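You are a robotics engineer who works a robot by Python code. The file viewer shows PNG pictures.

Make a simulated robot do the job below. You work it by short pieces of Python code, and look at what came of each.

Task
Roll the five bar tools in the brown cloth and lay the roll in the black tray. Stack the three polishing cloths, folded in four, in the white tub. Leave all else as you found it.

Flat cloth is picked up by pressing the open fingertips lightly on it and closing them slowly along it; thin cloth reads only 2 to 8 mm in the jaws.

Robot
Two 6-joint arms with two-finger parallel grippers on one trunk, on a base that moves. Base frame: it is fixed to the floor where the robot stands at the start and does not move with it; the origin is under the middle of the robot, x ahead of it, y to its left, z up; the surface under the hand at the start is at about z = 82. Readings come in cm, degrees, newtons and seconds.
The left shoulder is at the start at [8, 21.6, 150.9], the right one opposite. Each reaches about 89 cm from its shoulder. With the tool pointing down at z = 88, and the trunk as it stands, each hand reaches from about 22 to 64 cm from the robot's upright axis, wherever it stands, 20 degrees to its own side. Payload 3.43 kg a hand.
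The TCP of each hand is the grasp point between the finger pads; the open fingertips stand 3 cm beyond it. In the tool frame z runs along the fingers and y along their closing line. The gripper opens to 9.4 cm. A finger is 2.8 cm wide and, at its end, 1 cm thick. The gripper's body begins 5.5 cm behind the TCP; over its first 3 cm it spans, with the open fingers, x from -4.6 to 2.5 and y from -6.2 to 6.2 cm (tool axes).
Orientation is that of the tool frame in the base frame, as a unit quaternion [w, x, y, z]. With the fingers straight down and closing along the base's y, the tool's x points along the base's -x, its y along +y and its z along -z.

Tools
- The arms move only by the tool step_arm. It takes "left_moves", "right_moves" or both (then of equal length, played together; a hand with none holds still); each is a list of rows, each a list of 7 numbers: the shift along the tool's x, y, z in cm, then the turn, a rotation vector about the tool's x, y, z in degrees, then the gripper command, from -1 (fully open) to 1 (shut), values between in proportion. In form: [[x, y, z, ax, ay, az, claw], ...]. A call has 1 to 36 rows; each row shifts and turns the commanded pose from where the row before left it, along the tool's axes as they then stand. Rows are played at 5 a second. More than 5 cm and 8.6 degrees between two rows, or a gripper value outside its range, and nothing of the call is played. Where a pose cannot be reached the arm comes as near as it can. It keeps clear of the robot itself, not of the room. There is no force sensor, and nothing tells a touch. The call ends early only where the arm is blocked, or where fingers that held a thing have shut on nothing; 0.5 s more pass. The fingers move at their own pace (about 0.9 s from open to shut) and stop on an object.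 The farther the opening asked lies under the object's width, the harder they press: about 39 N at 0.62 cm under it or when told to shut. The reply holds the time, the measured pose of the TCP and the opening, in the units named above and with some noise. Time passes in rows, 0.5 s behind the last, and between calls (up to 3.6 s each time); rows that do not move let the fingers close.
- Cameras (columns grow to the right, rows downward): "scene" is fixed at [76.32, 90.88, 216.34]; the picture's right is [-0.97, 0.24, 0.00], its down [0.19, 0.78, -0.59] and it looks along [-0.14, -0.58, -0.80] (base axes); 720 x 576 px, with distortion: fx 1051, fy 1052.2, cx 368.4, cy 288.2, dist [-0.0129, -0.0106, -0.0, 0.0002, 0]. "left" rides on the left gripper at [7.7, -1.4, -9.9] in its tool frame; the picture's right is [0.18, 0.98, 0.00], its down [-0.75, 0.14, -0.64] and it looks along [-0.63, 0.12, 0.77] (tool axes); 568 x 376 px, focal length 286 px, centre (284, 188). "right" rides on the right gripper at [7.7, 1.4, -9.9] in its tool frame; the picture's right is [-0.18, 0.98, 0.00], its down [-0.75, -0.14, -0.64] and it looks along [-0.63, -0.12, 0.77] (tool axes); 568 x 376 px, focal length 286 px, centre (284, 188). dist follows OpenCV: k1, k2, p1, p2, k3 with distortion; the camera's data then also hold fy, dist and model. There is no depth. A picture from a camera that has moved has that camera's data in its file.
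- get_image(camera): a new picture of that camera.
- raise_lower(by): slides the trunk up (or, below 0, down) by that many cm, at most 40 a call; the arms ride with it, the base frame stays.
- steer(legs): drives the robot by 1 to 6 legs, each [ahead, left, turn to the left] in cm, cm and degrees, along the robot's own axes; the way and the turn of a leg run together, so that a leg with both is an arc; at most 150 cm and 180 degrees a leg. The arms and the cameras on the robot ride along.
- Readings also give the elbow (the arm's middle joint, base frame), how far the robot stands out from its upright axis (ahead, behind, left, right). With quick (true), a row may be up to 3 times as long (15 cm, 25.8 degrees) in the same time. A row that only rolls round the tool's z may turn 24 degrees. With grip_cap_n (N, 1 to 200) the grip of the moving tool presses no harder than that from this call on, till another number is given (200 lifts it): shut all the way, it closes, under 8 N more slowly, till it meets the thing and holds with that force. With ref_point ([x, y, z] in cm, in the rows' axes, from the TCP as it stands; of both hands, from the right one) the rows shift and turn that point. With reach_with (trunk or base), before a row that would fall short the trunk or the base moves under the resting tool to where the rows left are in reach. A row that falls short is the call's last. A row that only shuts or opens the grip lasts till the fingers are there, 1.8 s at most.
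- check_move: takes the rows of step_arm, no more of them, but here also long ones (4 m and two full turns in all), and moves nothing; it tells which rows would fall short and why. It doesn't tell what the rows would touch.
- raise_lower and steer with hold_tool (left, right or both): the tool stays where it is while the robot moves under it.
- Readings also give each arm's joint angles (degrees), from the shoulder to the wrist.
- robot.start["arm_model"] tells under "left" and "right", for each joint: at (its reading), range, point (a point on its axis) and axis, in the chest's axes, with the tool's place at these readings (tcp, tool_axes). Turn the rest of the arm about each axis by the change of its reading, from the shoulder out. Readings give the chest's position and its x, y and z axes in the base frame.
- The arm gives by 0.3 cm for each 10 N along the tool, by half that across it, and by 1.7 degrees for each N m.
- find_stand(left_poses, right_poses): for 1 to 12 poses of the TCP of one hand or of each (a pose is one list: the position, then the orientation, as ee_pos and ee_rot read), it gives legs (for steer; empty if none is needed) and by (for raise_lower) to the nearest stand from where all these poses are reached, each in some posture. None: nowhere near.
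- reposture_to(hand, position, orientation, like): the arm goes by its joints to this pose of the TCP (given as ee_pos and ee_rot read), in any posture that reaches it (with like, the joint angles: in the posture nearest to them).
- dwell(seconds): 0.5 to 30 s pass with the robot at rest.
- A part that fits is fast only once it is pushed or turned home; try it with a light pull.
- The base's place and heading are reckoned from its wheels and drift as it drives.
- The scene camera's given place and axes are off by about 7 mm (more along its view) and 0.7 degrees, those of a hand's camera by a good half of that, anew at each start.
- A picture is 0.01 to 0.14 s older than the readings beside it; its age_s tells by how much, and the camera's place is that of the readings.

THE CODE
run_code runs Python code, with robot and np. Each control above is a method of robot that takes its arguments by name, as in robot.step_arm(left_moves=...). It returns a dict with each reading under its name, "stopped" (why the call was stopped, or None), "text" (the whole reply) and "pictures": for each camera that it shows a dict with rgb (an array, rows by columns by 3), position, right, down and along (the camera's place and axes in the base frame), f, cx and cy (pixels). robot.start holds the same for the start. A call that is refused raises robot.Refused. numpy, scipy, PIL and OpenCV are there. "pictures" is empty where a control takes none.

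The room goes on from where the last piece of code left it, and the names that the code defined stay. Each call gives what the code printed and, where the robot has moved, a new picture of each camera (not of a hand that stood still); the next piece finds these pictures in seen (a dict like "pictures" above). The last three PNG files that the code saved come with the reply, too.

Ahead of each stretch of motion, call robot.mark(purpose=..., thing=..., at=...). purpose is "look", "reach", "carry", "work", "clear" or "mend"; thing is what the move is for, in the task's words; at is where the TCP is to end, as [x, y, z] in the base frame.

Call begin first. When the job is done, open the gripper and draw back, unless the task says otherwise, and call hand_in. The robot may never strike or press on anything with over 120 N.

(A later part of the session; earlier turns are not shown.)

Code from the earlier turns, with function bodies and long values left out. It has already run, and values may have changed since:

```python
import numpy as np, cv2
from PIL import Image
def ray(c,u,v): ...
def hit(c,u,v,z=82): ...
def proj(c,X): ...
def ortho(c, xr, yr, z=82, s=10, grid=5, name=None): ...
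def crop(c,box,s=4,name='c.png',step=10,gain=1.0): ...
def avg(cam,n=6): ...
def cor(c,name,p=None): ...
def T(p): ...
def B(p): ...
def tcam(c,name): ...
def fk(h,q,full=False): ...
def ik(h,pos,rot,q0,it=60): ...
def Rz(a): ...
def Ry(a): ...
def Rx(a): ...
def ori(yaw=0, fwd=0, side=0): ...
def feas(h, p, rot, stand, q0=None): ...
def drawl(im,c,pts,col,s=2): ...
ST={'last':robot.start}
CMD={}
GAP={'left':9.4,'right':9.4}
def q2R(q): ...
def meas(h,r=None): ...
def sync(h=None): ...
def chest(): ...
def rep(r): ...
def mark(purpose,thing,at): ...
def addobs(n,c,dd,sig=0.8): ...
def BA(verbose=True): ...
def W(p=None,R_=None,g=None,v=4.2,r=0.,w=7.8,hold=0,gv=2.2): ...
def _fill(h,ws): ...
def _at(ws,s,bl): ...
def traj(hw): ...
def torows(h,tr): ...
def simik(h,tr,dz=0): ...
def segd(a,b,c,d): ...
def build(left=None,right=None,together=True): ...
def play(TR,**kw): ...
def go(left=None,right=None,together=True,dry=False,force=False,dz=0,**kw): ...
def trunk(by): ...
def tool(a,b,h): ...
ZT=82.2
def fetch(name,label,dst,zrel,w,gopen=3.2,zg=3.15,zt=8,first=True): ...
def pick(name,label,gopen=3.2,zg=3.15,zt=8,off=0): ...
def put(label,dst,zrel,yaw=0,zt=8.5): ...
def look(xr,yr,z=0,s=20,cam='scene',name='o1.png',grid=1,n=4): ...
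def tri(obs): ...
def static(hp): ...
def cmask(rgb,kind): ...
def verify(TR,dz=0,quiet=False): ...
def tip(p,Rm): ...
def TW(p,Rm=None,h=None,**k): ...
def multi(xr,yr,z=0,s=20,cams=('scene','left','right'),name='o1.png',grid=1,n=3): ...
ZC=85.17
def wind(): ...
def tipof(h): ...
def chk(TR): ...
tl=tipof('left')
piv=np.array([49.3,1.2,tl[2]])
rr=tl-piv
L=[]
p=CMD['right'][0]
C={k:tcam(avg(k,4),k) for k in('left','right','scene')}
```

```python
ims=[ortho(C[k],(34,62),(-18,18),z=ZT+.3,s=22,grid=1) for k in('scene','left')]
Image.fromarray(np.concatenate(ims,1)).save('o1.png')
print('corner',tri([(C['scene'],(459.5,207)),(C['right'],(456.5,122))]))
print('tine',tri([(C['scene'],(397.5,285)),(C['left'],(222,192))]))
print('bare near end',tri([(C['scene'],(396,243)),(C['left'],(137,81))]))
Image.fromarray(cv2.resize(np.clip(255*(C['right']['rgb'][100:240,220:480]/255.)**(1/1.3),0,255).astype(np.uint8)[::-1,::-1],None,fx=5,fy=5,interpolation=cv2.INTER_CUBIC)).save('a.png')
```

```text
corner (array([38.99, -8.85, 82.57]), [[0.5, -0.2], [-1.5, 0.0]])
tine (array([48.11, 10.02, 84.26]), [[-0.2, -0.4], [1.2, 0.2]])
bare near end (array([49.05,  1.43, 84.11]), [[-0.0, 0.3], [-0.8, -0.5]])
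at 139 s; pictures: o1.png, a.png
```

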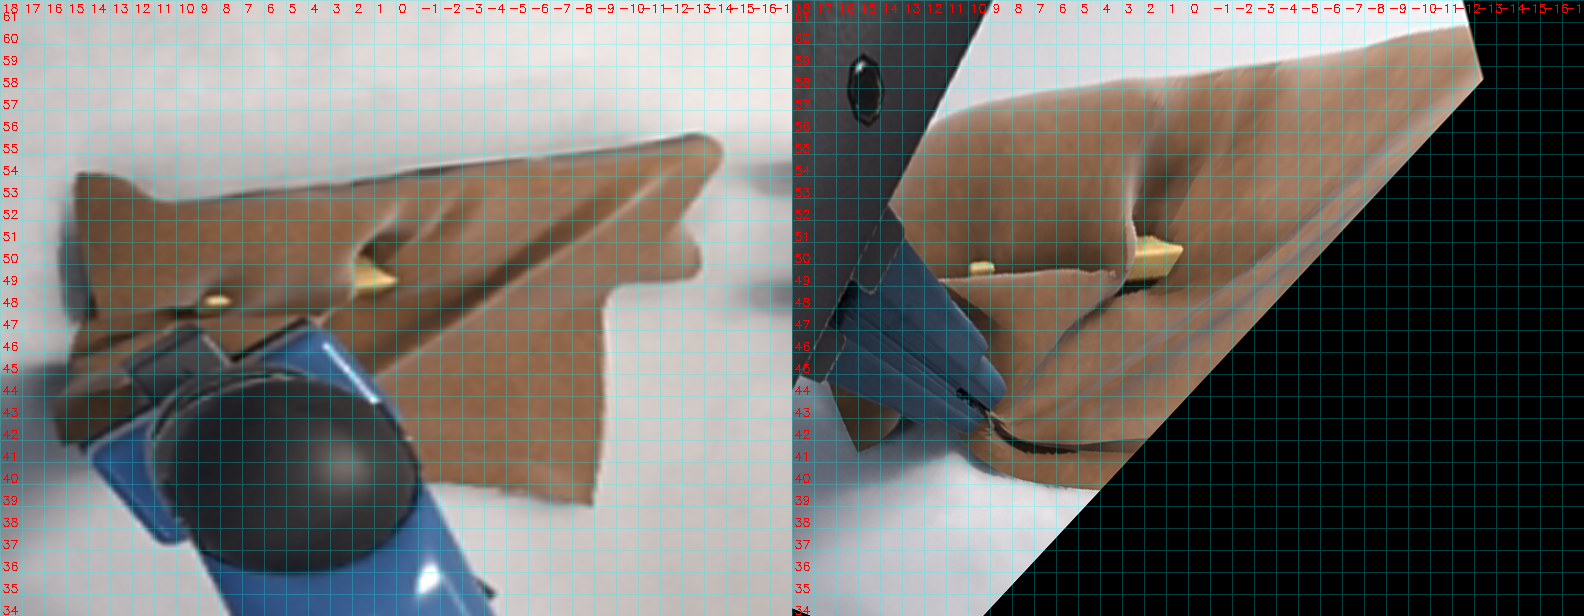

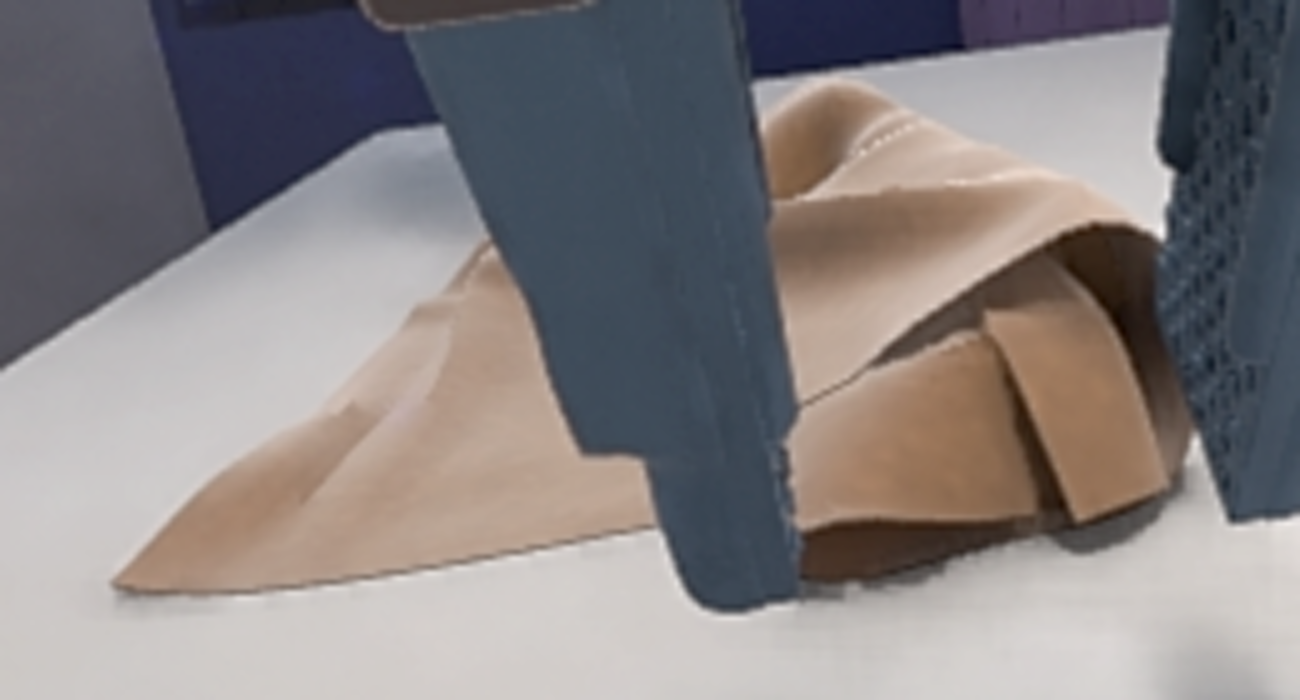

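```python
Rc=C['right']; Sc=C['scene']
for uv in((275,133.5),(295,126),(318,122.5)): print('bottom edge',hit(Rc,*uv,ZT+.1))
for uv in((273,136),(298,135.5),(319,133.5),(246,141),(264,134.5),(282,176),(258,194),(300,166)):
    print(uv,[hit(Rc,*uv,ZT+z).round(1).tolist() for z in(.5,1,1.5,2,3)])
for uv in((390,184),(396,181),(401,184),(370,175.5),(365,179)):
    print('scene',uv,[hit(Sc,*uv,ZT+z).round(1).tolist() for z in(.5,1,1.5,2,3)])
```

```text
bottom edge [ 52.52 -11.46  82.3 ]
bottom edge [ 50.97 -12.09  82.3 ]
bottom edge [ 49.34 -12.02  82.3 ]
(273, 136) [[52.6, -11.9, 82.7], [52.5, -12.9, 83.2], [52.3, -14.0, 83.7], [52.2, -15.0, 84.2], [51.9, -17.0, 85.2]]
(298, 135.5) [[50.9, -11.3, 82.7], [50.8, -12.4, 83.2], [50.8, -13.4, 83.7], [50.7, -14.5, 84.2], [50.7, -16.6, 85.2]]
(319, 133.5) [[49.4, -11.1, 82.7], [49.4, -12.2, 83.2], [49.4, -13.2, 83.7], [49.5, -14.3, 84.2], [49.6, -16.4, 85.2]]
(246, 141) [[54.6, -11.8, 82.7], [54.4, -12.9, 83.2], [54.1, -13.9, 83.7], [53.9, -14.9, 84.2], [53.4, -17.0, 85.2]]
(264, 134.5) [[53.2, -12.4, 82.7], [53.0, -13.4, 83.2], [52.8, -14.4, 83.7], [52.7, -15.4, 84.2], [52.3, -17.4, 85.2]]
(282, 176) [[53.4, -2.5, 82.7], [53.3, -4.0, 83.2], [53.1, -5.5, 83.7], [52.9, -7.1, 84.2], [52.5, -10.2, 85.2]]
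(258, 194) [[57.4, 3.3, 82.7], [57.0, 1.4, 83.2], [56.6, -0.5, 83.7], [56.2, -2.3, 84.2], [55.4, -6.0, 85.2]]
(300, 166) [[51.4, -4.7, 82.7], [51.3, -6.1, 83.2], [51.2, -7.5, 83.7], [51.1, -8.9, 84.2], [51.0, -11.8, 85.2]]
scene (390, 184) [[51.3, -13.0, 82.7], [51.3, -12.5, 83.2], [51.2, -12.0, 83.7], [51.2, -11.6, 84.2], [51.1, -10.6, 85.2]]
scene (396, 181) [[50.3, -13.8, 82.7], [50.3, -13.3, 83.2], [50.3, -12.8, 83.7], [50.2, -12.4, 84.2], [50.2, -11.4, 85.2]]
scene (401, 184) [[49.4, -13.1, 82.7], [49.4, -12.7, 83.2], [49.4, -12.2, 83.7], [49.3, -11.7, 84.2], [49.2, -10.8, 85.2]]
scene (370, 175.5) [[55.0, -14.7, 82.7], [54.9, -14.2, 83.2], [54.9, -13.7, 83.7], [54.8, -13.3, 84.2], [54.7, -12.3, 85.2]]
scene (365, 179) [[55.8, -13.8, 82.7], [55.7, -13.3, 83.2], [55.6, -12.8, 83.7], [55.6, -12.4, 84.2], [55.5, -11.4, 85.2]]
at 139 s; pictures: none, as the robot has not moved
```

```python
mark('mend','brown cloth',(41.1,-6.3,ZC))
r=go(right=[W((46,-15,ZT+9),ori(90,0,15),g=2.8,r=3),W((41.1,-6.3,ZT+7),ori(90),g=2.6,r=2),W((41.1,-6.3,ZC+.8),r=.3,v=2.2),W((41.1,-6.3,ZC-.2),v=.6),W((42.1,-6.3,ZC-.2),g=0,gv=.66,hold=2)])
if r['right_finger_gap']>.1:
    Rr=[TW((44,-7.2,ZT+6.5),ori(90,5,3),v=2.5,r=3),TW((53,-6,ZT+10.5),ori(90,15,10),v=2.5,r=3),TW((59.5,-2,ZT+7.5),ori(90,25,18),v=2.2,r=2),TW((61.5,0,ZT+3.5),ori(90,28,20),v=1.8)]
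    go(right=Rr,dry=True); r=go(right=Rr)
C={k:tcam(avg(k,3),k) for k in('left','right','scene')}
crop(C['scene'],(300,150,480,330),5,'c.png',gain=1.25)
```

```text
t=142.3 stopped=None chest=143.8
 left [43.08 11.58 86.1 ] z[ 0.14 -0.5  -0.86] gap 0.18 err [ 0.    0.09 -0.07] 0.3deg q[28, -6, 0, 96, 31, -96, 11]
 right [42.1  -6.12 85.13] z[-0. -0. -1.] gap 0.23 err [-0.    0.18  0.16] 0.3deg q[-45, 12, 0, 79, 0, -91, -45]
right rows 14 ik miss 0.00cm 0.0deg @12 max dq 6 j6 min -96 j4 min 63 elbow zmin 109 body low 7.0 qend [-37, 22, 0, 63, -3, -51, -47]
arm-arm clearance 10.4 @13
STOPPED clock: 145.3
left_ee_pos: [44.47, -4.33, 86.08]
left_ee_rot: [-0.061, -0.14, 0.953, -0.262]
left_finger_gap: 0.18
left_joint angles: [28.1, -5.6, 0.0, 95.6, 30.6, -96.1, 11.0]
left_elbow: [13.8, 2.2, 107.4]
right_ee_pos: [53.74, -22.91, 91.72]
right_ee_rot: [0.245, -0.523, 0.811, -0.09]
right_finger_gap: 0.08
right_joint angles: [-36.8, 18.7, 0.0, 75.8, -1.9, -64.2, -49.3]
right_elbow: [12.9, -34.0, 110.7]
right joints allow a turn about the tool's z of: [220.0, -120.0]
trunk travel left (down, up): [-77.0, 7.0]
robot x, y, heading: [-1.64, -14.75, -20.9]
stands out: [57.0, 39.0, 43.0, 34.0]
chest position: [-1.38, -15.12, 143.81]
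chest axes: [[0.9346, -0.3557, -0.0005], [0.3557, 0.9346, -0.0002], [0.0006, 0.0, 1.0]]
stopped in row 12 (right hand): the held thing left the tool; the commanded pose is now the measured one
t=145.3 stopped=stopped in row 12 (right hand): the held thing left the tool; the commanded pose is now the measured one chest=143.8
 left [43.15 11.61 86.08] z[ 0.14 -0.5  -0.86] gap 0.18 err [ 0.06  0.13 -0.09] 0.3deg q[28, -6, 0, 96, 31, -96, 11]
 right [58.37 -2.51 91.72] z[ 0.42  0.28 -0.86] gap 0.08 err [-1.73 -1.61  3.53] 3.9deg q[-37, 19, 0, 76, -2, -64, -49]
at 148 s; pictures: scene, right, c.png
```

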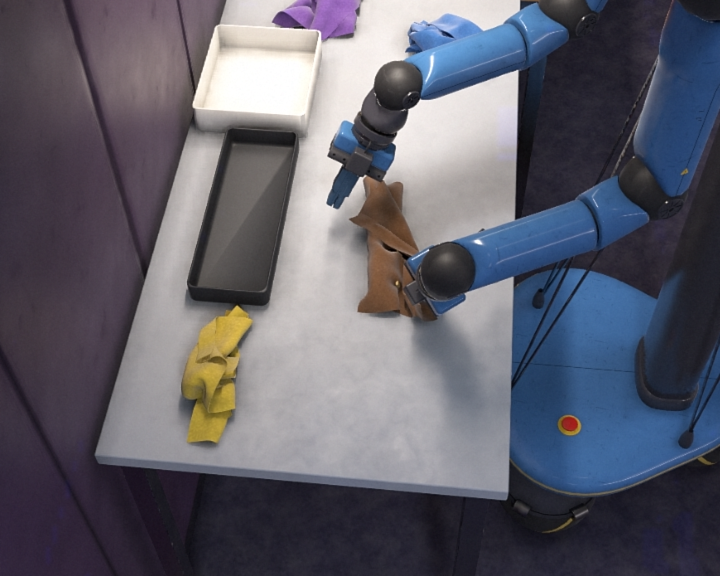

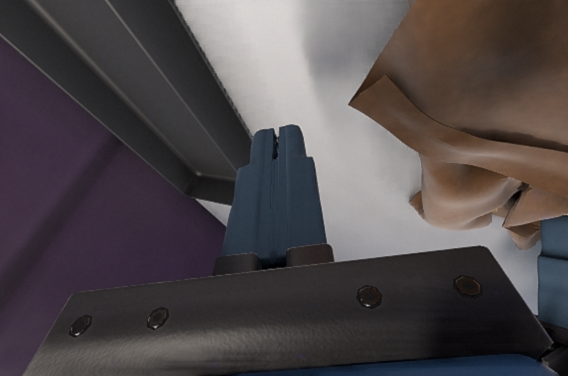

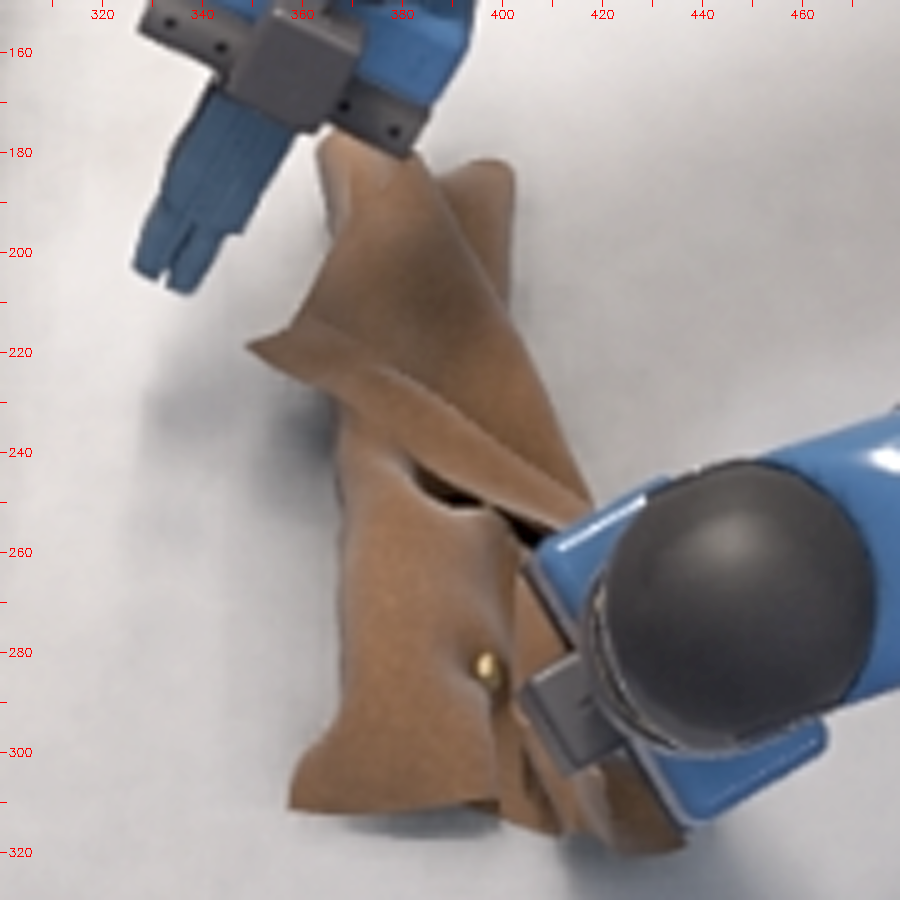

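```python
def play(TR,**kw):
    n=len(next(iter(TR.values()))); k=int(np.ceil(n/36)); cuts=np.linspace(0,n,k+1).round().astype(int)
    for a,b in zip(cuts[:-1],cuts[1:]):
        r=robot.step_arm(**{h+'_moves':torows(h,t[a:b]) for h,t in TR.items()},**kw)
        for h,t in TR.items(): CMD[h]=(t[b-1][0],t[b-1][1]); GAP[h]=t[b-1][2]
        ST['last']=r
        if r['stopped']:
            for h in TR: sync(h)
            break
    rep(r); return r
sync('right')
Lc=C['left']; crop(Lc,(60,40,340,260),4,'a.png',gain=1.2)
print('tine',tri([(C['scene'],(397.5,285)),(Lc,(222,192))]))
tl=tipof('left')
a=ori(35,30,-25); b=ori(180,0,20)
edge=np.array([48.7,10.9,ZT+1.15]); 
yv=b[:,1]*np.sign(b[1,1]); tc=edge+1.0*yv
L=[TW(tl,ori(35,19,-28),r=.5),TW(tl,a,r=.5),TW(tl,a,r=.5),TW(tl,a)]
Rr=[TW((56,3,ZT+9),ori(125,12,20),r=3),TW(tc+[1,0,6.5],b,r=2),TW(tc+[0,0,4],b,r=1),TW(tc,b,v=1.2)]
TR=go(L,Rr,dry=True); chk(TR)
```

```text
tine (array([48.11, 10.02, 84.26]), [[-0.2, -0.4], [1.2, 0.2]])
left rows 17 ik miss 0.01cm 0.0deg @5 max dq 3 j6 min -95 j4 min 97 elbow zmin 107 body low 4.0 qend [31, -19, 0, 104, 37, -72, 4]
right rows 17 ik miss 0.02cm 0.0deg @16 max dq 8 j6 min -76 j4 min 41 elbow zmin 111 body low 7.4 qend [-48, 36, 0, 41, 15, -63, -138]
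arm-arm clearance 0.1 @16
every row is in reach
at 148 s; pictures: scene, a.png
```

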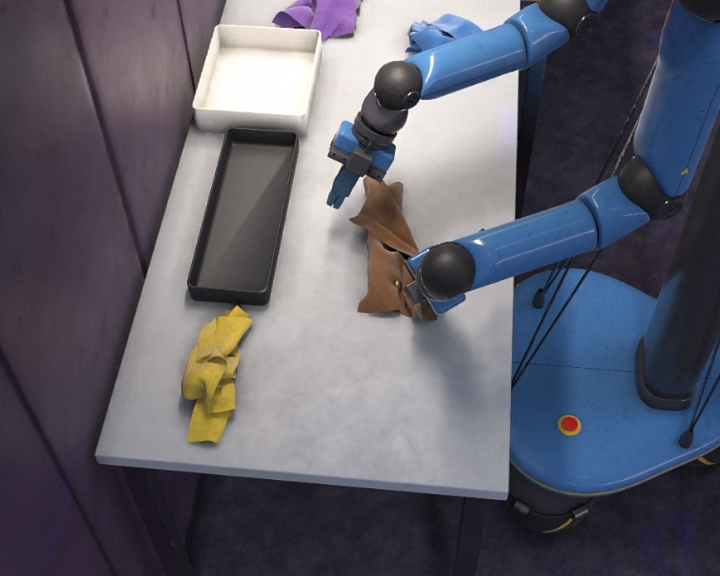

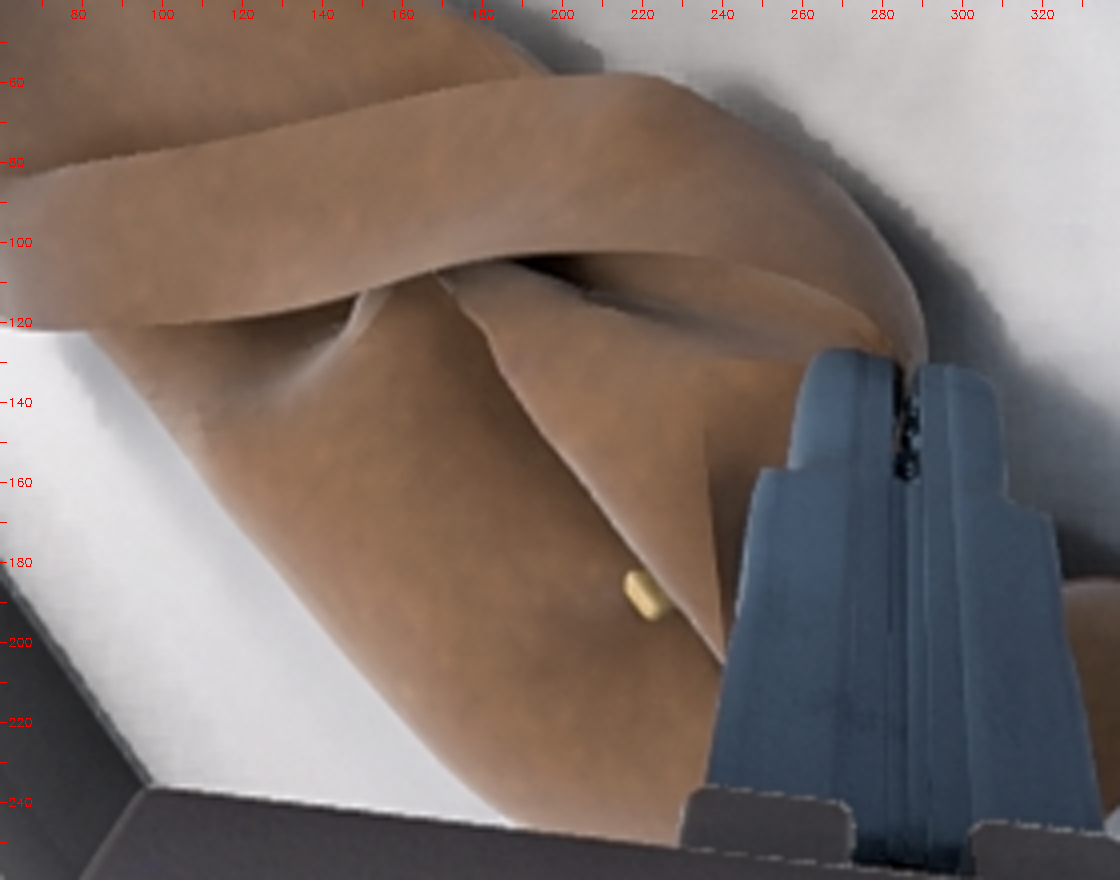

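```python
for A_ in((35,30,-35),(15,30,-35),(0,35,-30),(0,30,-40)):
  for B_ in((180,0,25),(180,-6,30)):
    a=ori(*A_); b=ori(*B_); yv=b[:,1]*np.sign(b[1,1]); tc=edge+1.0*yv
    print(A_,B_); static({'left':(tip(tl,a),a,0),'right':(tip(tc,b),b,0)})
```

```text
(35, 30, -35) (180, 0, 25)
left rows 6 ik miss 0.00cm 0.0deg @0 max dq 0 j6 min -79 j4 min 99 elbow zmin 108 body low 3.0 qend [37, -16, 0, 99, 45, -79, 0]
right rows 6 ik miss 0.00cm 0.0deg @0 max dq 0 j6 min -61 j4 min 45 elbow zmin 115 body low 6.7 qend [-46, 33, 0, 45, 20, -61, -141]
arm-arm clearance 1.0 @0
(35, 30, -35) (180, -6, 30)
left rows 6 ik miss 0.00cm 0.0deg @0 max dq 0 j6 min -79 j4 min 99 elbow zmin 108 body low 3.0 qend [37, -16, 0, 99, 45, -79, 0]
right rows 6 ik miss 0.02cm 0.0deg @0 max dq 0 j6 min -61 j4 min 39 elbow zmin 116 body low 5.6 qend [-43, 35, 0, 39, 30, -61, -151]
arm-arm clearance 2.4 @0
(15, 30, -35) (180, 0, 25)
left rows 6 ik miss 0.02cm 0.0deg @0 max dq 0 j6 min -79 j4 min 99 elbow zmin 108 body low 2.7 qend [37, -16, 0, 99, 45, -79, -20]
right rows 6 ik miss 0.00cm 0.0deg @0 max dq 0 j6 min -61 j4 min 45 elbow zmin 115 body low 6.7 qend [-46, 33, 0, 45, 20, -61, -141]
arm-arm clearance 1.3 @0
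(15, 30, -35) (180, -6, 30)
left rows 6 ik miss 0.02cm 0.0deg @0 max dq 0 j6 min -79 j4 min 99 elbow zmin 108 body low 2.7 qend [37, -16, 0, 99, 45, -79, -20]
right rows 6 ik miss 0.02cm 0.0deg @0 max dq 0 j6 min -61 j4 min 39 elbow zmin 116 body low 5.6 qend [-43, 35, 0, 39, 30, -61, -151]
arm-arm clearance 2.7 @0
(0, 35, -30) (180, 0, 25)
left rows 6 ik miss 0.00cm 0.0deg @0 max dq 0 j6 min -71 j4 min 102 elbow zmin 108 body low 3.1 qend [36, -20, 0, 102, 45, -71, -37]
right rows 6 ik miss 0.00cm 0.0deg @0 max dq 0 j6 min -61 j4 min 45 elbow zmin 115 body low 6.7 qend [-46, 33, 0, 45, 20, -61, -141]
arm-arm clearance 2.6 @0
(0, 35, -30) (180, -6, 30)
left rows 6 ik miss 0.00cm 0.0deg @0 max dq 0 j6 min -71 j4 min 102 elbow zmin 108 body low 3.1 qend [36, -20, 0, 102, 45, -71, -37]
right rows 6 ik miss 0.02cm 0.0deg @0 max dq 0 j6 min -61 j4 min 39 elbow zmin 116 body low 5.6 qend [-43, 35, 0, 39, 30, -61, -151]
arm-arm clearance 3.1 @0
(0, 30, -40) (180, 0, 25)
left rows 6 ik miss 0.01cm 0.0deg @0 max dq 0 j6 min -82 j4 min 95 elbow zmin 108 body low 2.1 qend [40, -14, 0, 95, 49, -82, -36]
right rows 6 ik miss 0.00cm 0.0deg @0 max dq 0 j6 min -61 j4 min 45 elbow zmin 115 body low 6.7 qend [-46, 33, 0, 45, 20, -61, -141]
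arm-arm clearance 2.2 @0
(0, 30, -40) (180, -6, 30)
left rows 6 ik miss 0.01cm 0.0deg @0 max dq 0 j6 min -82 j4 min 95 elbow zmin 108 body low 2.1 qend [40, -14, 0, 95, 49, -82, -36]
right rows 6 ik miss 0.02cm 0.0deg @0 max dq 0 j6 min -61 j4 min 39 elbow zmin 116 body low 5.6 qend [-43, 35, 0, 39, 30, -61, -151]
arm-arm clearance 3.0 @0
at 148 s; pictures: none, as the robot has not moved
```

```python
a=ori(10,33,-30); b=ori(180,-4,24); yv=b[:,1]*np.sign(b[1,1]); tc=np.array([48.7,11.1,ZT+1.15])+1.0*yv
t2=tl+[0,0,.5]
L=[TW(t2,ori(22,20,-30),r=.5),TW(t2,a,r=.5),TW(t2,a,r=.5),TW(t2,a),TW(t2,a)]
Rr=[TW((56,3,ZT+9),ori(125,12,20),r=3),TW(tc+[1,0,6.5],b,r=2),TW(tc+[0,0,4],b,r=1),TW(tc,b,v=1.2),TW(tc+[.15,-3,0],b,v=.7)]
mark('mend','bar tool (forked pick)',Rr[-1]['p'])
go(L,Rr,dry=True); r=go(L,Rr)
C={k:tcam(avg(k,3),k) for k in('left','right','scene')}
crop(C['scene'],(300,150,480,330),5,'c.png',gain=1.25)
```

```text
left rows 23 ik miss 0.01cm 0.0deg @6 max dq 4 j6 min -95 j4 min 97 elbow zmin 107 body low 3.6 qend [35, -19, 0, 103, 43, -73, -25]
right rows 23 ik miss 0.01cm 0.0deg @18 max dq 8 j6 min -75 j4 min 37 elbow zmin 111 body low 6.6 qend [-43, 32, 0, 48, 22, -67, -145]
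arm-arm clearance 2.4 @16
t=151.2 stopped=None chest=143.8
 left [42.18 11.45 86.32] z[ 0.47 -0.44 -0.77] gap 0.18 err [0.31 0.19 0.04] 7.2deg q[34, -17, 0, 102, 40, -78, -16]
 right [49.12 10.88 90.97] z[-0.07  0.4  -0.91] gap 0.08 err [0.06 3.08 4.48] 0.2deg q[-45, 34, 0, 51, 21, -72, -140]
at 152 s; pictures: scene, right, left, c.png
```

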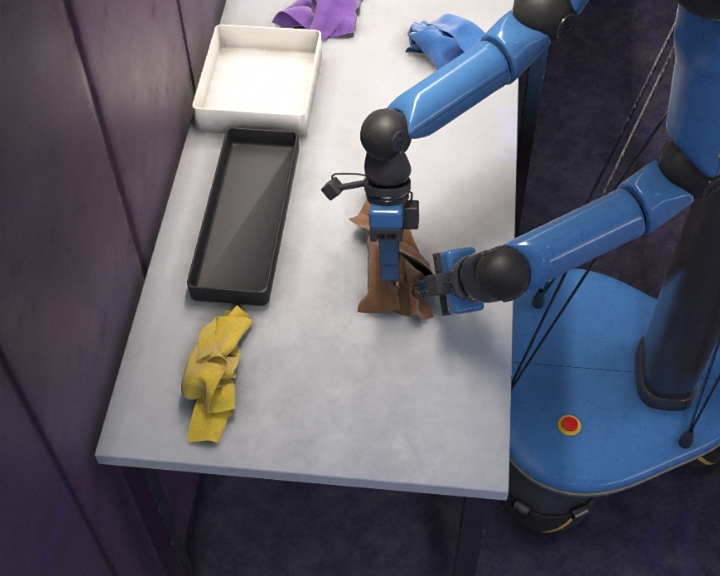

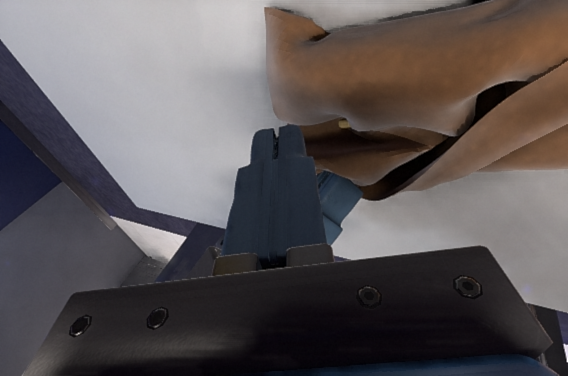

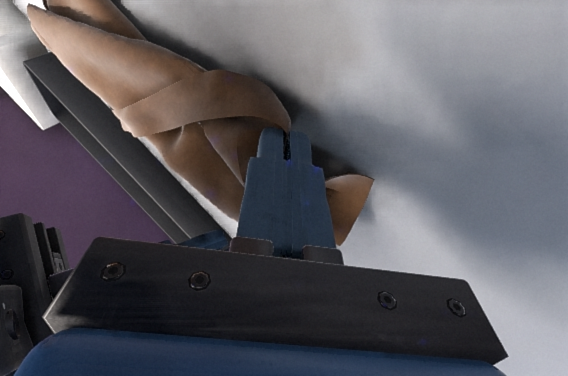

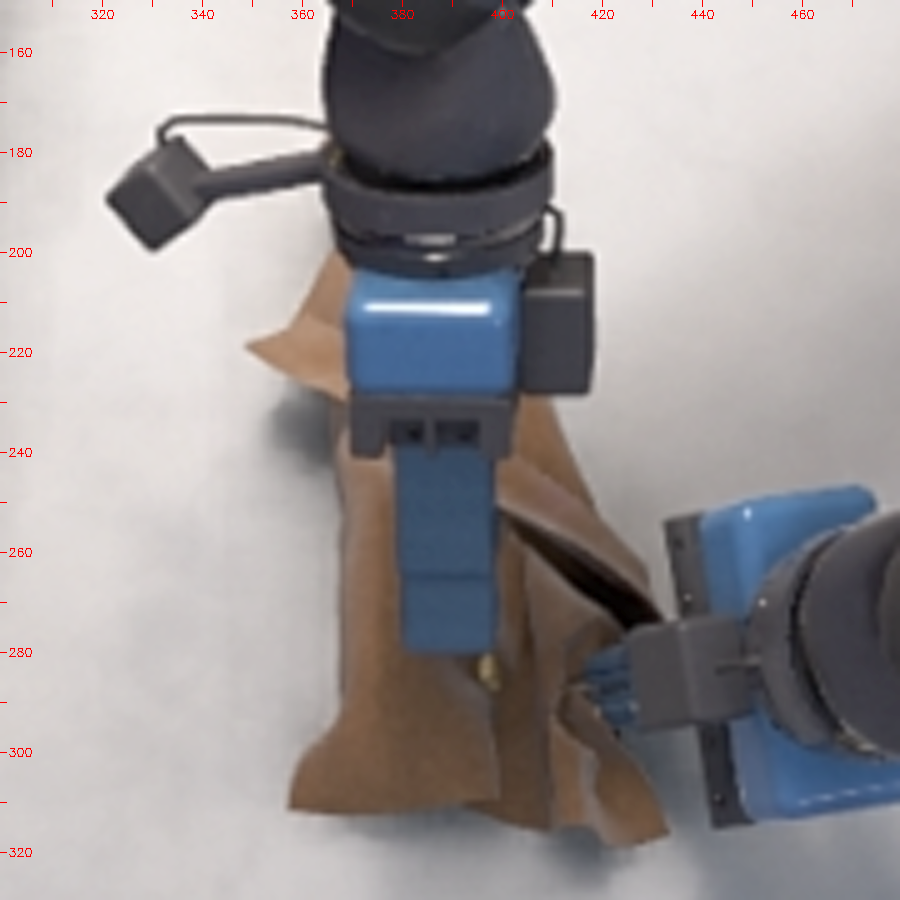

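```python
print(r['text']); print([k for k in r.keys()])
```

```text
clock: 151.2
left_ee_pos: [43.51, -4.14, 86.32]
left_ee_rot: [0.145, -0.017, 0.94, -0.308]
left_finger_gap: 0.18
left_joint angles: [33.6, -16.6, 0.0, 102.5, 39.6, -78.2, -16.4]
left_elbow: [7.0, 0.7, 108.0]
left hand out of reach, approached as far as the arm can: row 13 (row 13: the arm would meet the robot's body; short by 0.1 cm and 3.0 degrees)
right_ee_pos: [49.8, -7.12, 90.97]
right_ee_rot: [-0.209, 0.963, -0.168, 0.003]
right_finger_gap: 0.08
right_joint angles: [-45.4, 34.2, 0.0, 51.2, 20.6, -72.0, -139.8]
right_elbow: [19.7, -28.4, 115.9]
left joints allow a turn about the tool's z of: [150.0, -180.0]
right joints allow a turn about the tool's z of: [310.0, -30.0]
trunk travel left (down, up): [-77.0, 7.0]
robot x, y, heading: [-1.64, -14.75, -20.9]
stands out: [56.0, 39.0, 42.0, 34.0]
chest position: [-1.42, -15.09, 143.81]
chest axes: [[0.9346, -0.3557, -0.0002], [0.3557, 0.9346, -0.0003], [0.0003, 0.0002, 1.0]]
['stopped', 'text', 'clock', 'left_ee_pos', 'left_ee_rot', 'left_finger_gap', 'left_joint angles', 'left_elbow', 'left hand out of reach, approached as far as the arm can', 'right_ee_pos', 'right_ee_rot', 'right_finger_gap', 'right_joint angles', 'right_elbow', "left joints allow a turn about the tool's z of", "right joints allow a turn about the tool's z of", 'trunk travel left (down, up)', 'robot x, y, heading', 'stands out', 'chest position', 'chest axes', 'pictures']
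at 152 s; pictures: none, as the robot has not moved
```

```python
def play(TR,**kw):
    n=len(next(iter(TR.values()))); k=int(np.ceil(n/36)); cuts=np.linspace(0,n,k+1).round().astype(int)
    for a_,b_ in zip(cuts[:-1],cuts[1:]):
        rows={h+'_moves':torows(h,t[a_:b_]) for h,t in TR.items()}
        txt=robot.check_move(**rows)['text']
        if 'every row is in reach' not in txt:
            rep(ST['last']); raise Exception('rows %d..%d: %s'%(a_,b_,txt))
        r=robot.step_arm(**rows,**kw); ST['last']=r
        for h,t in TR.items(): CMD[h]=(t[b_-1][0],t[b_-1][1]); GAP[h]=t[b_-1][2]
        short=[(k_,r[k_]) for k_ in r if 'out of reach' in k_ or 'short' in k_]
        if r['stopped'] or short:
            print('ENDED EARLY',short)
            for h in TR: sync(h)
            rep(r); raise Exception('ended early')
    rep(r); return r
sync()
Rr=[TW(tc+[0,0,3],b,r=1),TW(tc,b,v=1.2),TW(tc+[.15,-3,0],b,v=.7)]
go(right=Rr,dry=True); r=go(right=Rr)
C={k:tcam(avg(k,3),k) for k in('left','right','scene')}
crop(C['scene'],(300,150,480,330),5,'c.png',gain=1.25)
```

```text
right rows 10 ik miss 0.01cm 0.0deg @5 max dq 4 j6 min -69 j4 min 37 elbow zmin 115 body low 6.6 qend [-43, 32, 0, 47, 22, -67, -145]
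arm-arm clearance 1.3 @3
t=155.0 stopped=None chest=143.8
 left [42.17 11.44 86.32] z[ 0.47 -0.44 -0.77] gap 0.18 err [-0.01 -0.01  0.  ] 0.0deg q[34, -17, 0, 102, 40, -78, -16]
 right [49.03  7.74 86.49] z[-0.07  0.41 -0.91] gap 0.08 err [-0.03 -0.06 -0.  ] 0.4deg q[-43, 31, 0, 48, 22, -67, -145]
at 155 s; pictures: scene, right, c.png
```

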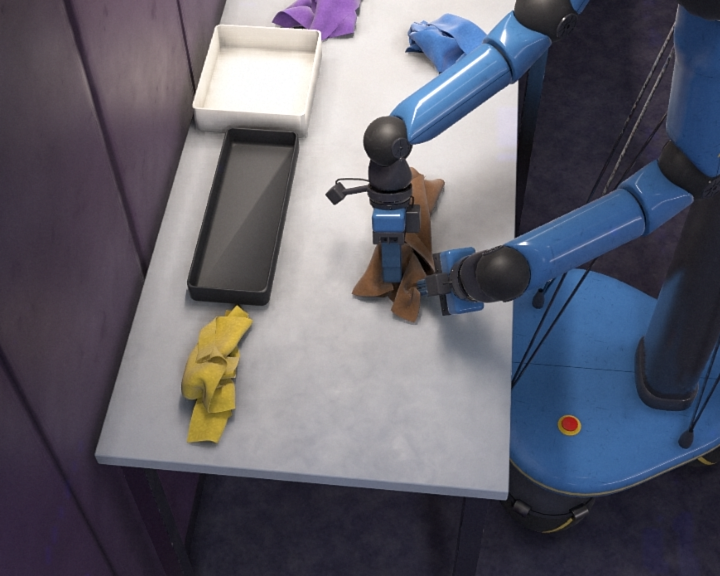

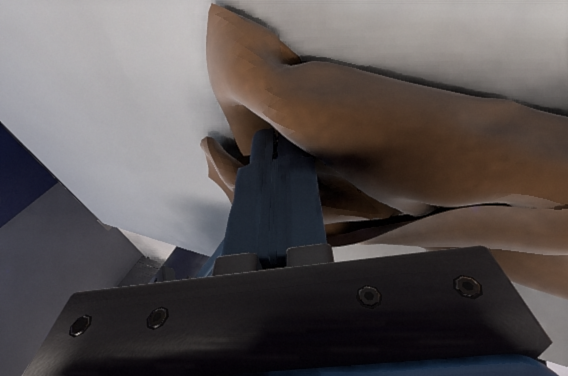

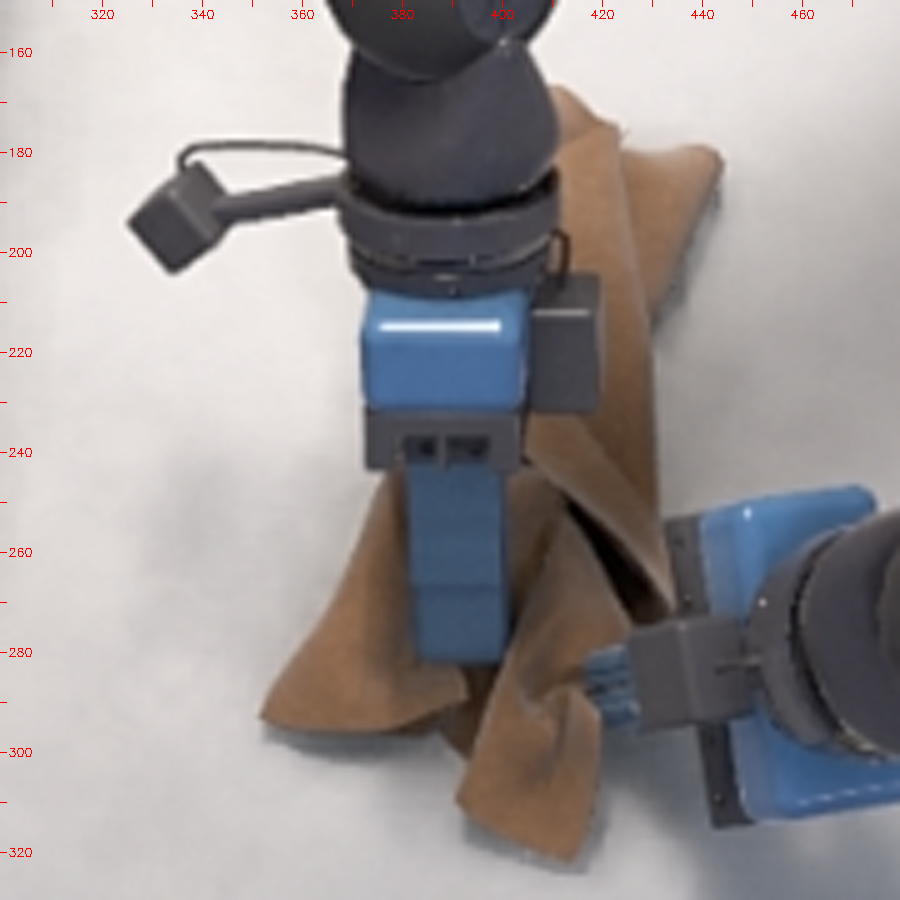

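```python
t=tipof('right')
Rr=[TW(t+[-1.1,-3.0,0],ori(172,-4,24),v=.7)]
go(right=Rr,dry=True); r=go(right=Rr)
C={k:tcam(avg(k,3),k) for k in('left','right','scene')}
crop(C['scene'],(320,140,500,330),5,'c.png',gain=1.25); crop(C['left'],(0,0,400,260),3,'a.png',gain=1.2)
```

```text
right rows 6 ik miss 0.01cm 0.0deg @1 max dq 2 j6 min -71 j4 min 49 elbow zmin 113 body low 6.6 qend [-41, 25, 0, 58, 22, -71, -137]
arm-arm clearance 2.5 @0
t=156.6 stopped=None chest=143.8
 left [42.17 11.42 86.32] z[ 0.47 -0.44 -0.77] gap 0.18 err [-0.01 -0.04  0.  ] 0.0deg q[34, -17, 0, 102, 40, -78, -16]
 right [47.95  4.79 86.51] z[-0.07  0.41 -0.91] gap 0.05 err [-0.01 -0.01  0.02] 0.5deg q[-41, 25, 0, 59, 22, -71, -136]
at 159 s; pictures: scene, right, c.png, a.png
```

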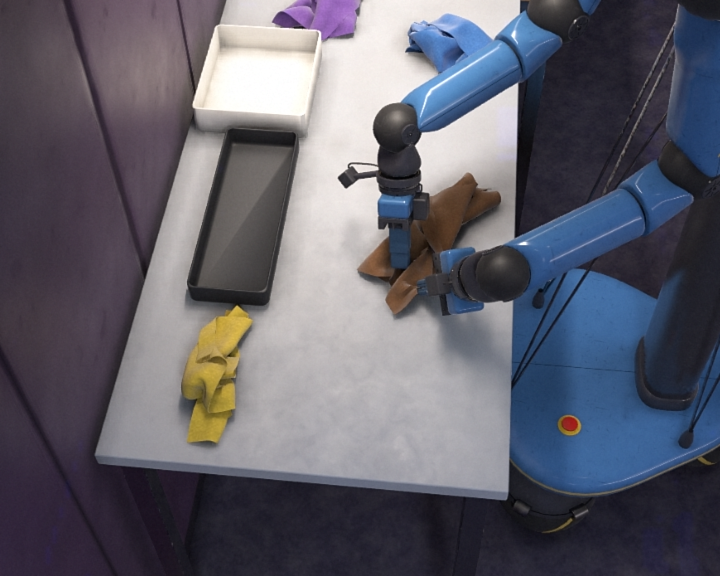

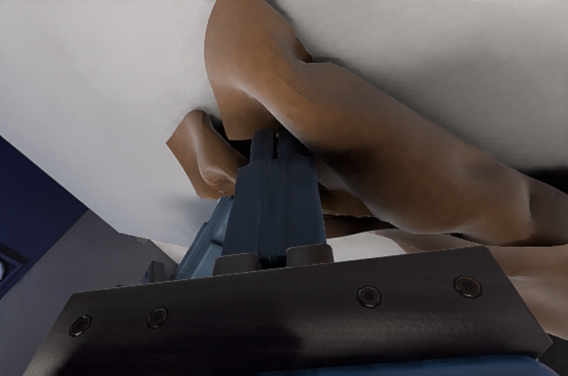

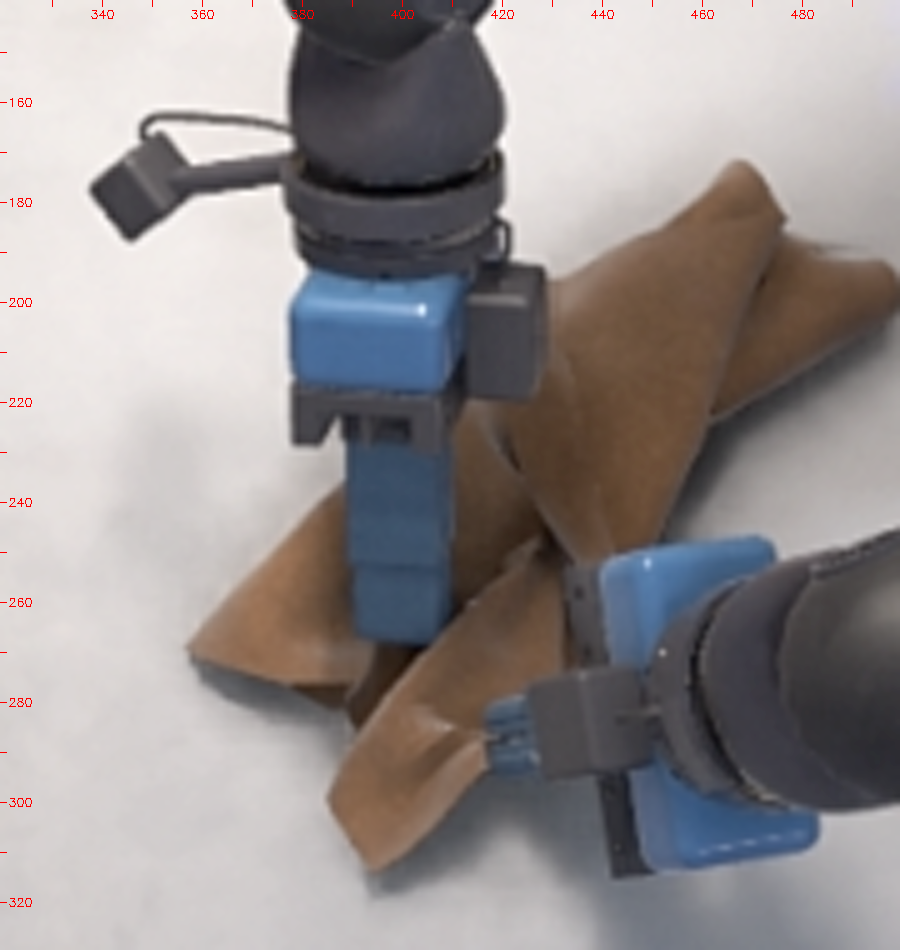

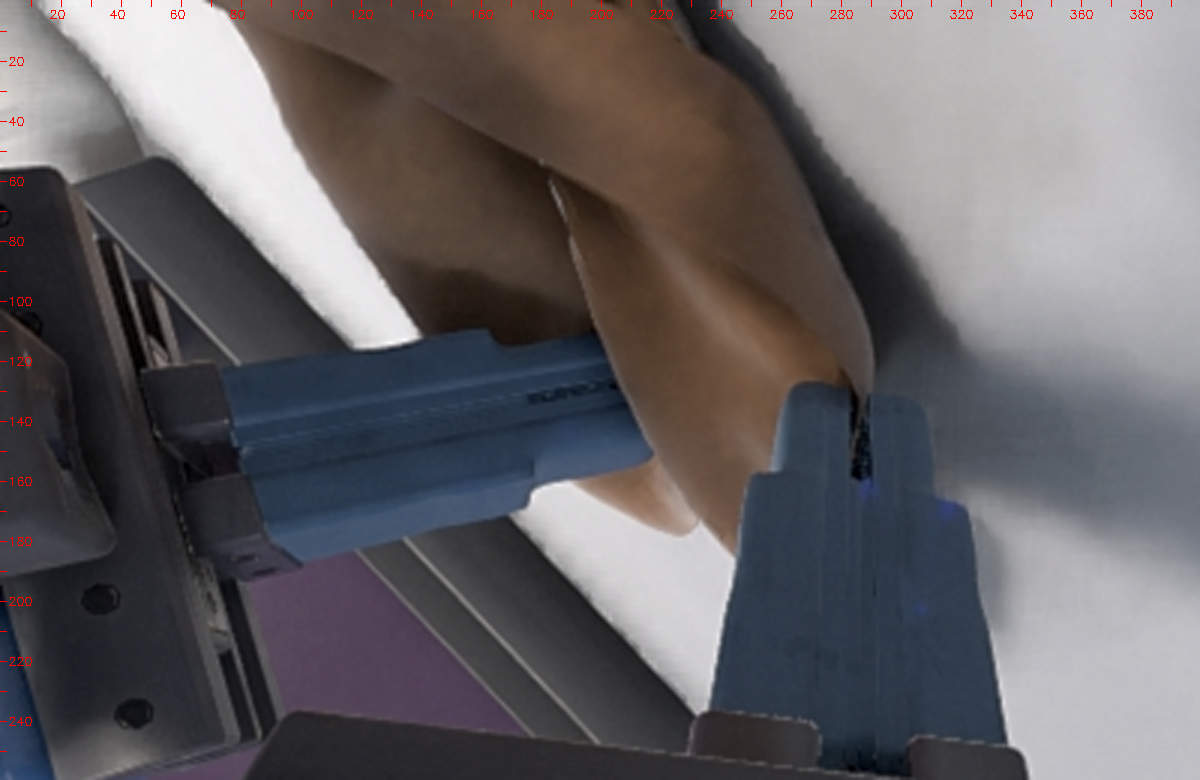

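```python
t=tipof('right'); tl=tipof('left')
mark('mend','roll of bar tools',(54,18,ZT+5))
r=go(right=[TW(t+[.8,1,.5],CMD['right'][1],v=1.2,r=.7),TW(t+[2,0,8],CMD['right'][1],v=3,r=3),TW((52,-14,ZT+9),ori(110,8,20),g=2,v=4)])
L=[TW(tl+[5,4,1],ori(15,20,-25),v=2,r=2),TW(tl+[11.5,9,.5],ori(20,10,-15),v=2)]
Rr=[TW((47,-14,ZT+9),ori(75,12,18),g=2.6,r=2),TW((41.5,-8,ZT+7),ori(45,15,15),g=2.6)]
go(L,Rr,dry=True); r=go(L,Rr)
C={k:tcam(avg(k,3),k) for k in('left','right','scene')}
crop(C['scene'],(320,160,500,350),5,'c.png',gain=1.25)
```

```text
t=162.6 stopped=None chest=143.8
 left [42.16 11.41 86.33] z[ 0.47 -0.44 -0.77] gap 0.18 err [-0.02 -0.04  0.01] 0.0deg q[34, -17, 0, 102, 40, -78, -16]
 right [ 51.51 -15.07  93.87] z[ 0.14  0.34 -0.93] gap 1.90 err [-0.07 -0.06 -0.12] 0.3deg q[-21, 6, 0, 99, 16, -90, -86]
left rows 10 ik miss 0.01cm 0.0deg @0 max dq 4 j6 min -90 j4 min 81 elbow zmin 107 body low 4.4 qend [25, 12, 0, 81, 18, -90, -3]
right rows 10 ik miss 0.01cm 0.0deg @0 max dq 10 j6 min -90 j4 min 100 elbow zmin 107 body low 14.0 qend [-44, -5, 0, 108, 0, -82, 1]
arm-arm clearance 16.3 @9
t=165.5 stopped=None chest=143.8
 left [54.55 19.98 87.37] z[ 0.17 -0.26 -0.95] gap 0.18 err [-0.01  0.08  0.  ] 0.3deg q[26, 12, 0, 81, 18, -90, -4]
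 right [40.66 -8.79 91.92] z[ 0.26  0.26 -0.93] gap 2.70 err [-0.06 -0.04 -0.08] 0.5deg q[-44, -5, 0, 108, 0, -82, 0]
at 166 s; pictures: scene, right, left, c.png
```

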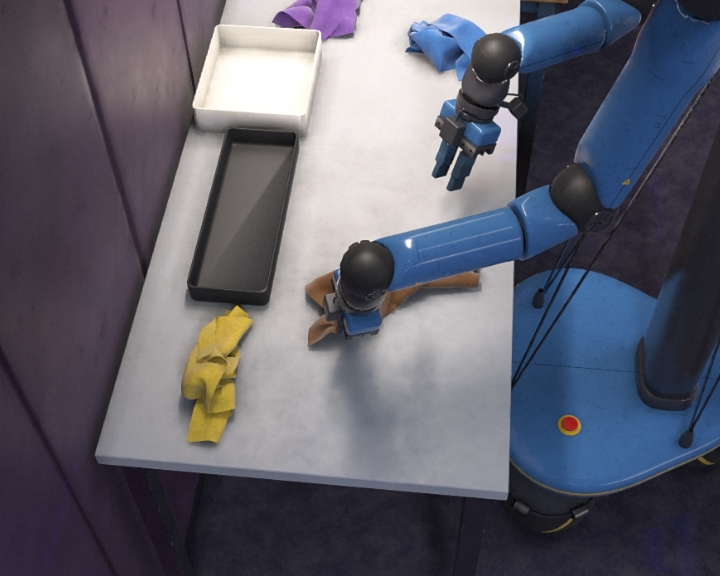

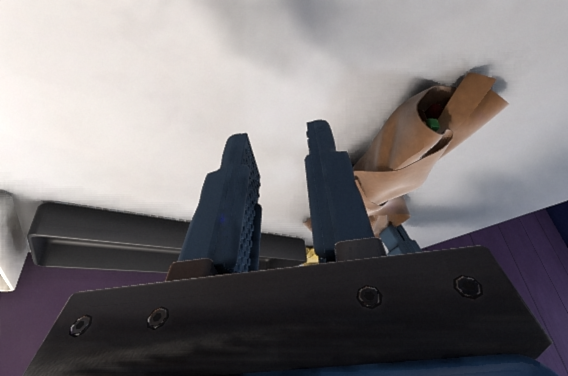

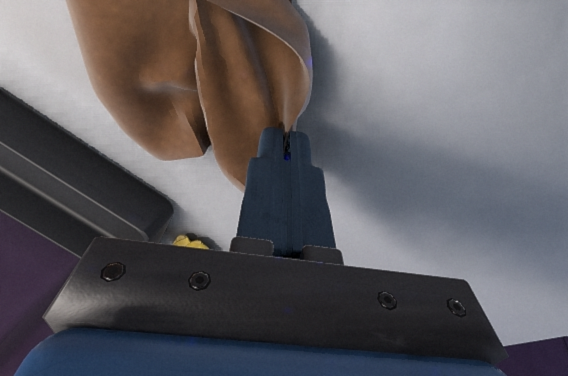

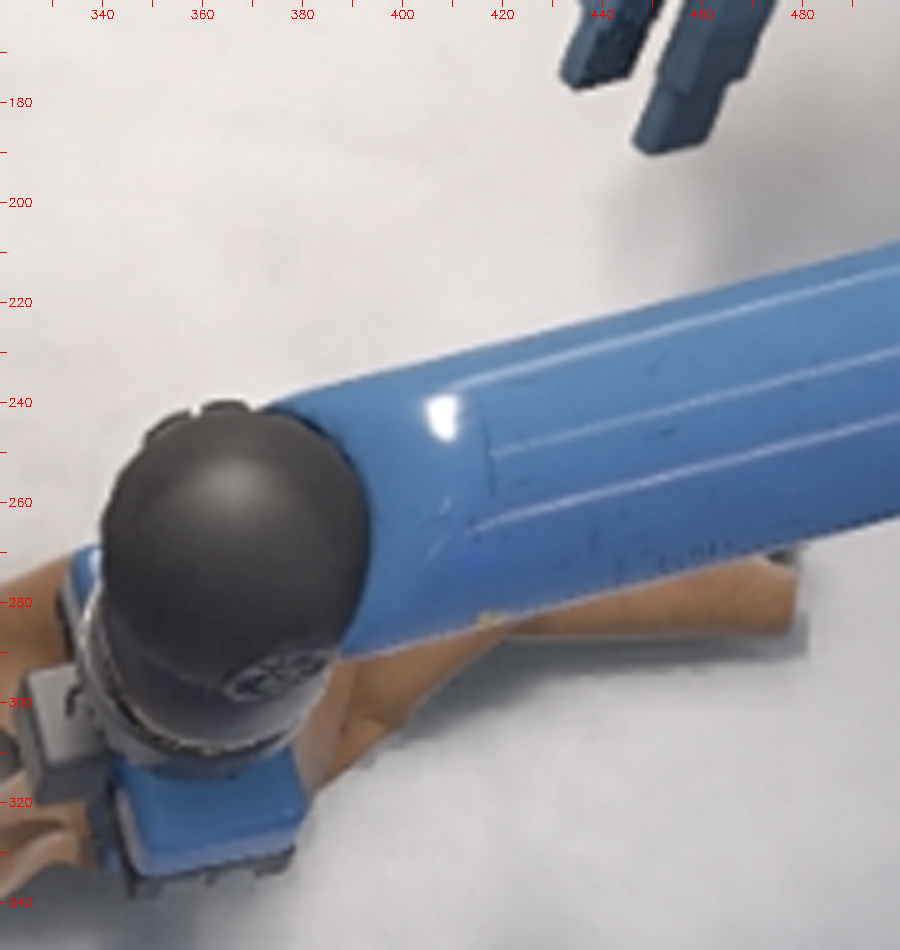

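```python
def flipview(c,box,s,name,gain=1.3):
    x0,y0,x1,y1=box
    im=cv2.resize(np.clip(255*(c['rgb'][y0:y1,x0:x1]/255.)**(1/gain),0,255).astype(np.uint8)[::-1,::-1],None,fx=s,fy=s,interpolation=cv2.INTER_CUBIC)
    Image.fromarray(im).save(name)
C={k:tcam(avg(k,6),k) for k in('left','right','scene')}
crop(C['right'],(330,50,530,260),5,'a.png',gain=1.4); crop(C['left'],(50,0,340,220),4,'b.png',gain=1.2)
```

```text
at 166 s; pictures: a.png, b.png
```

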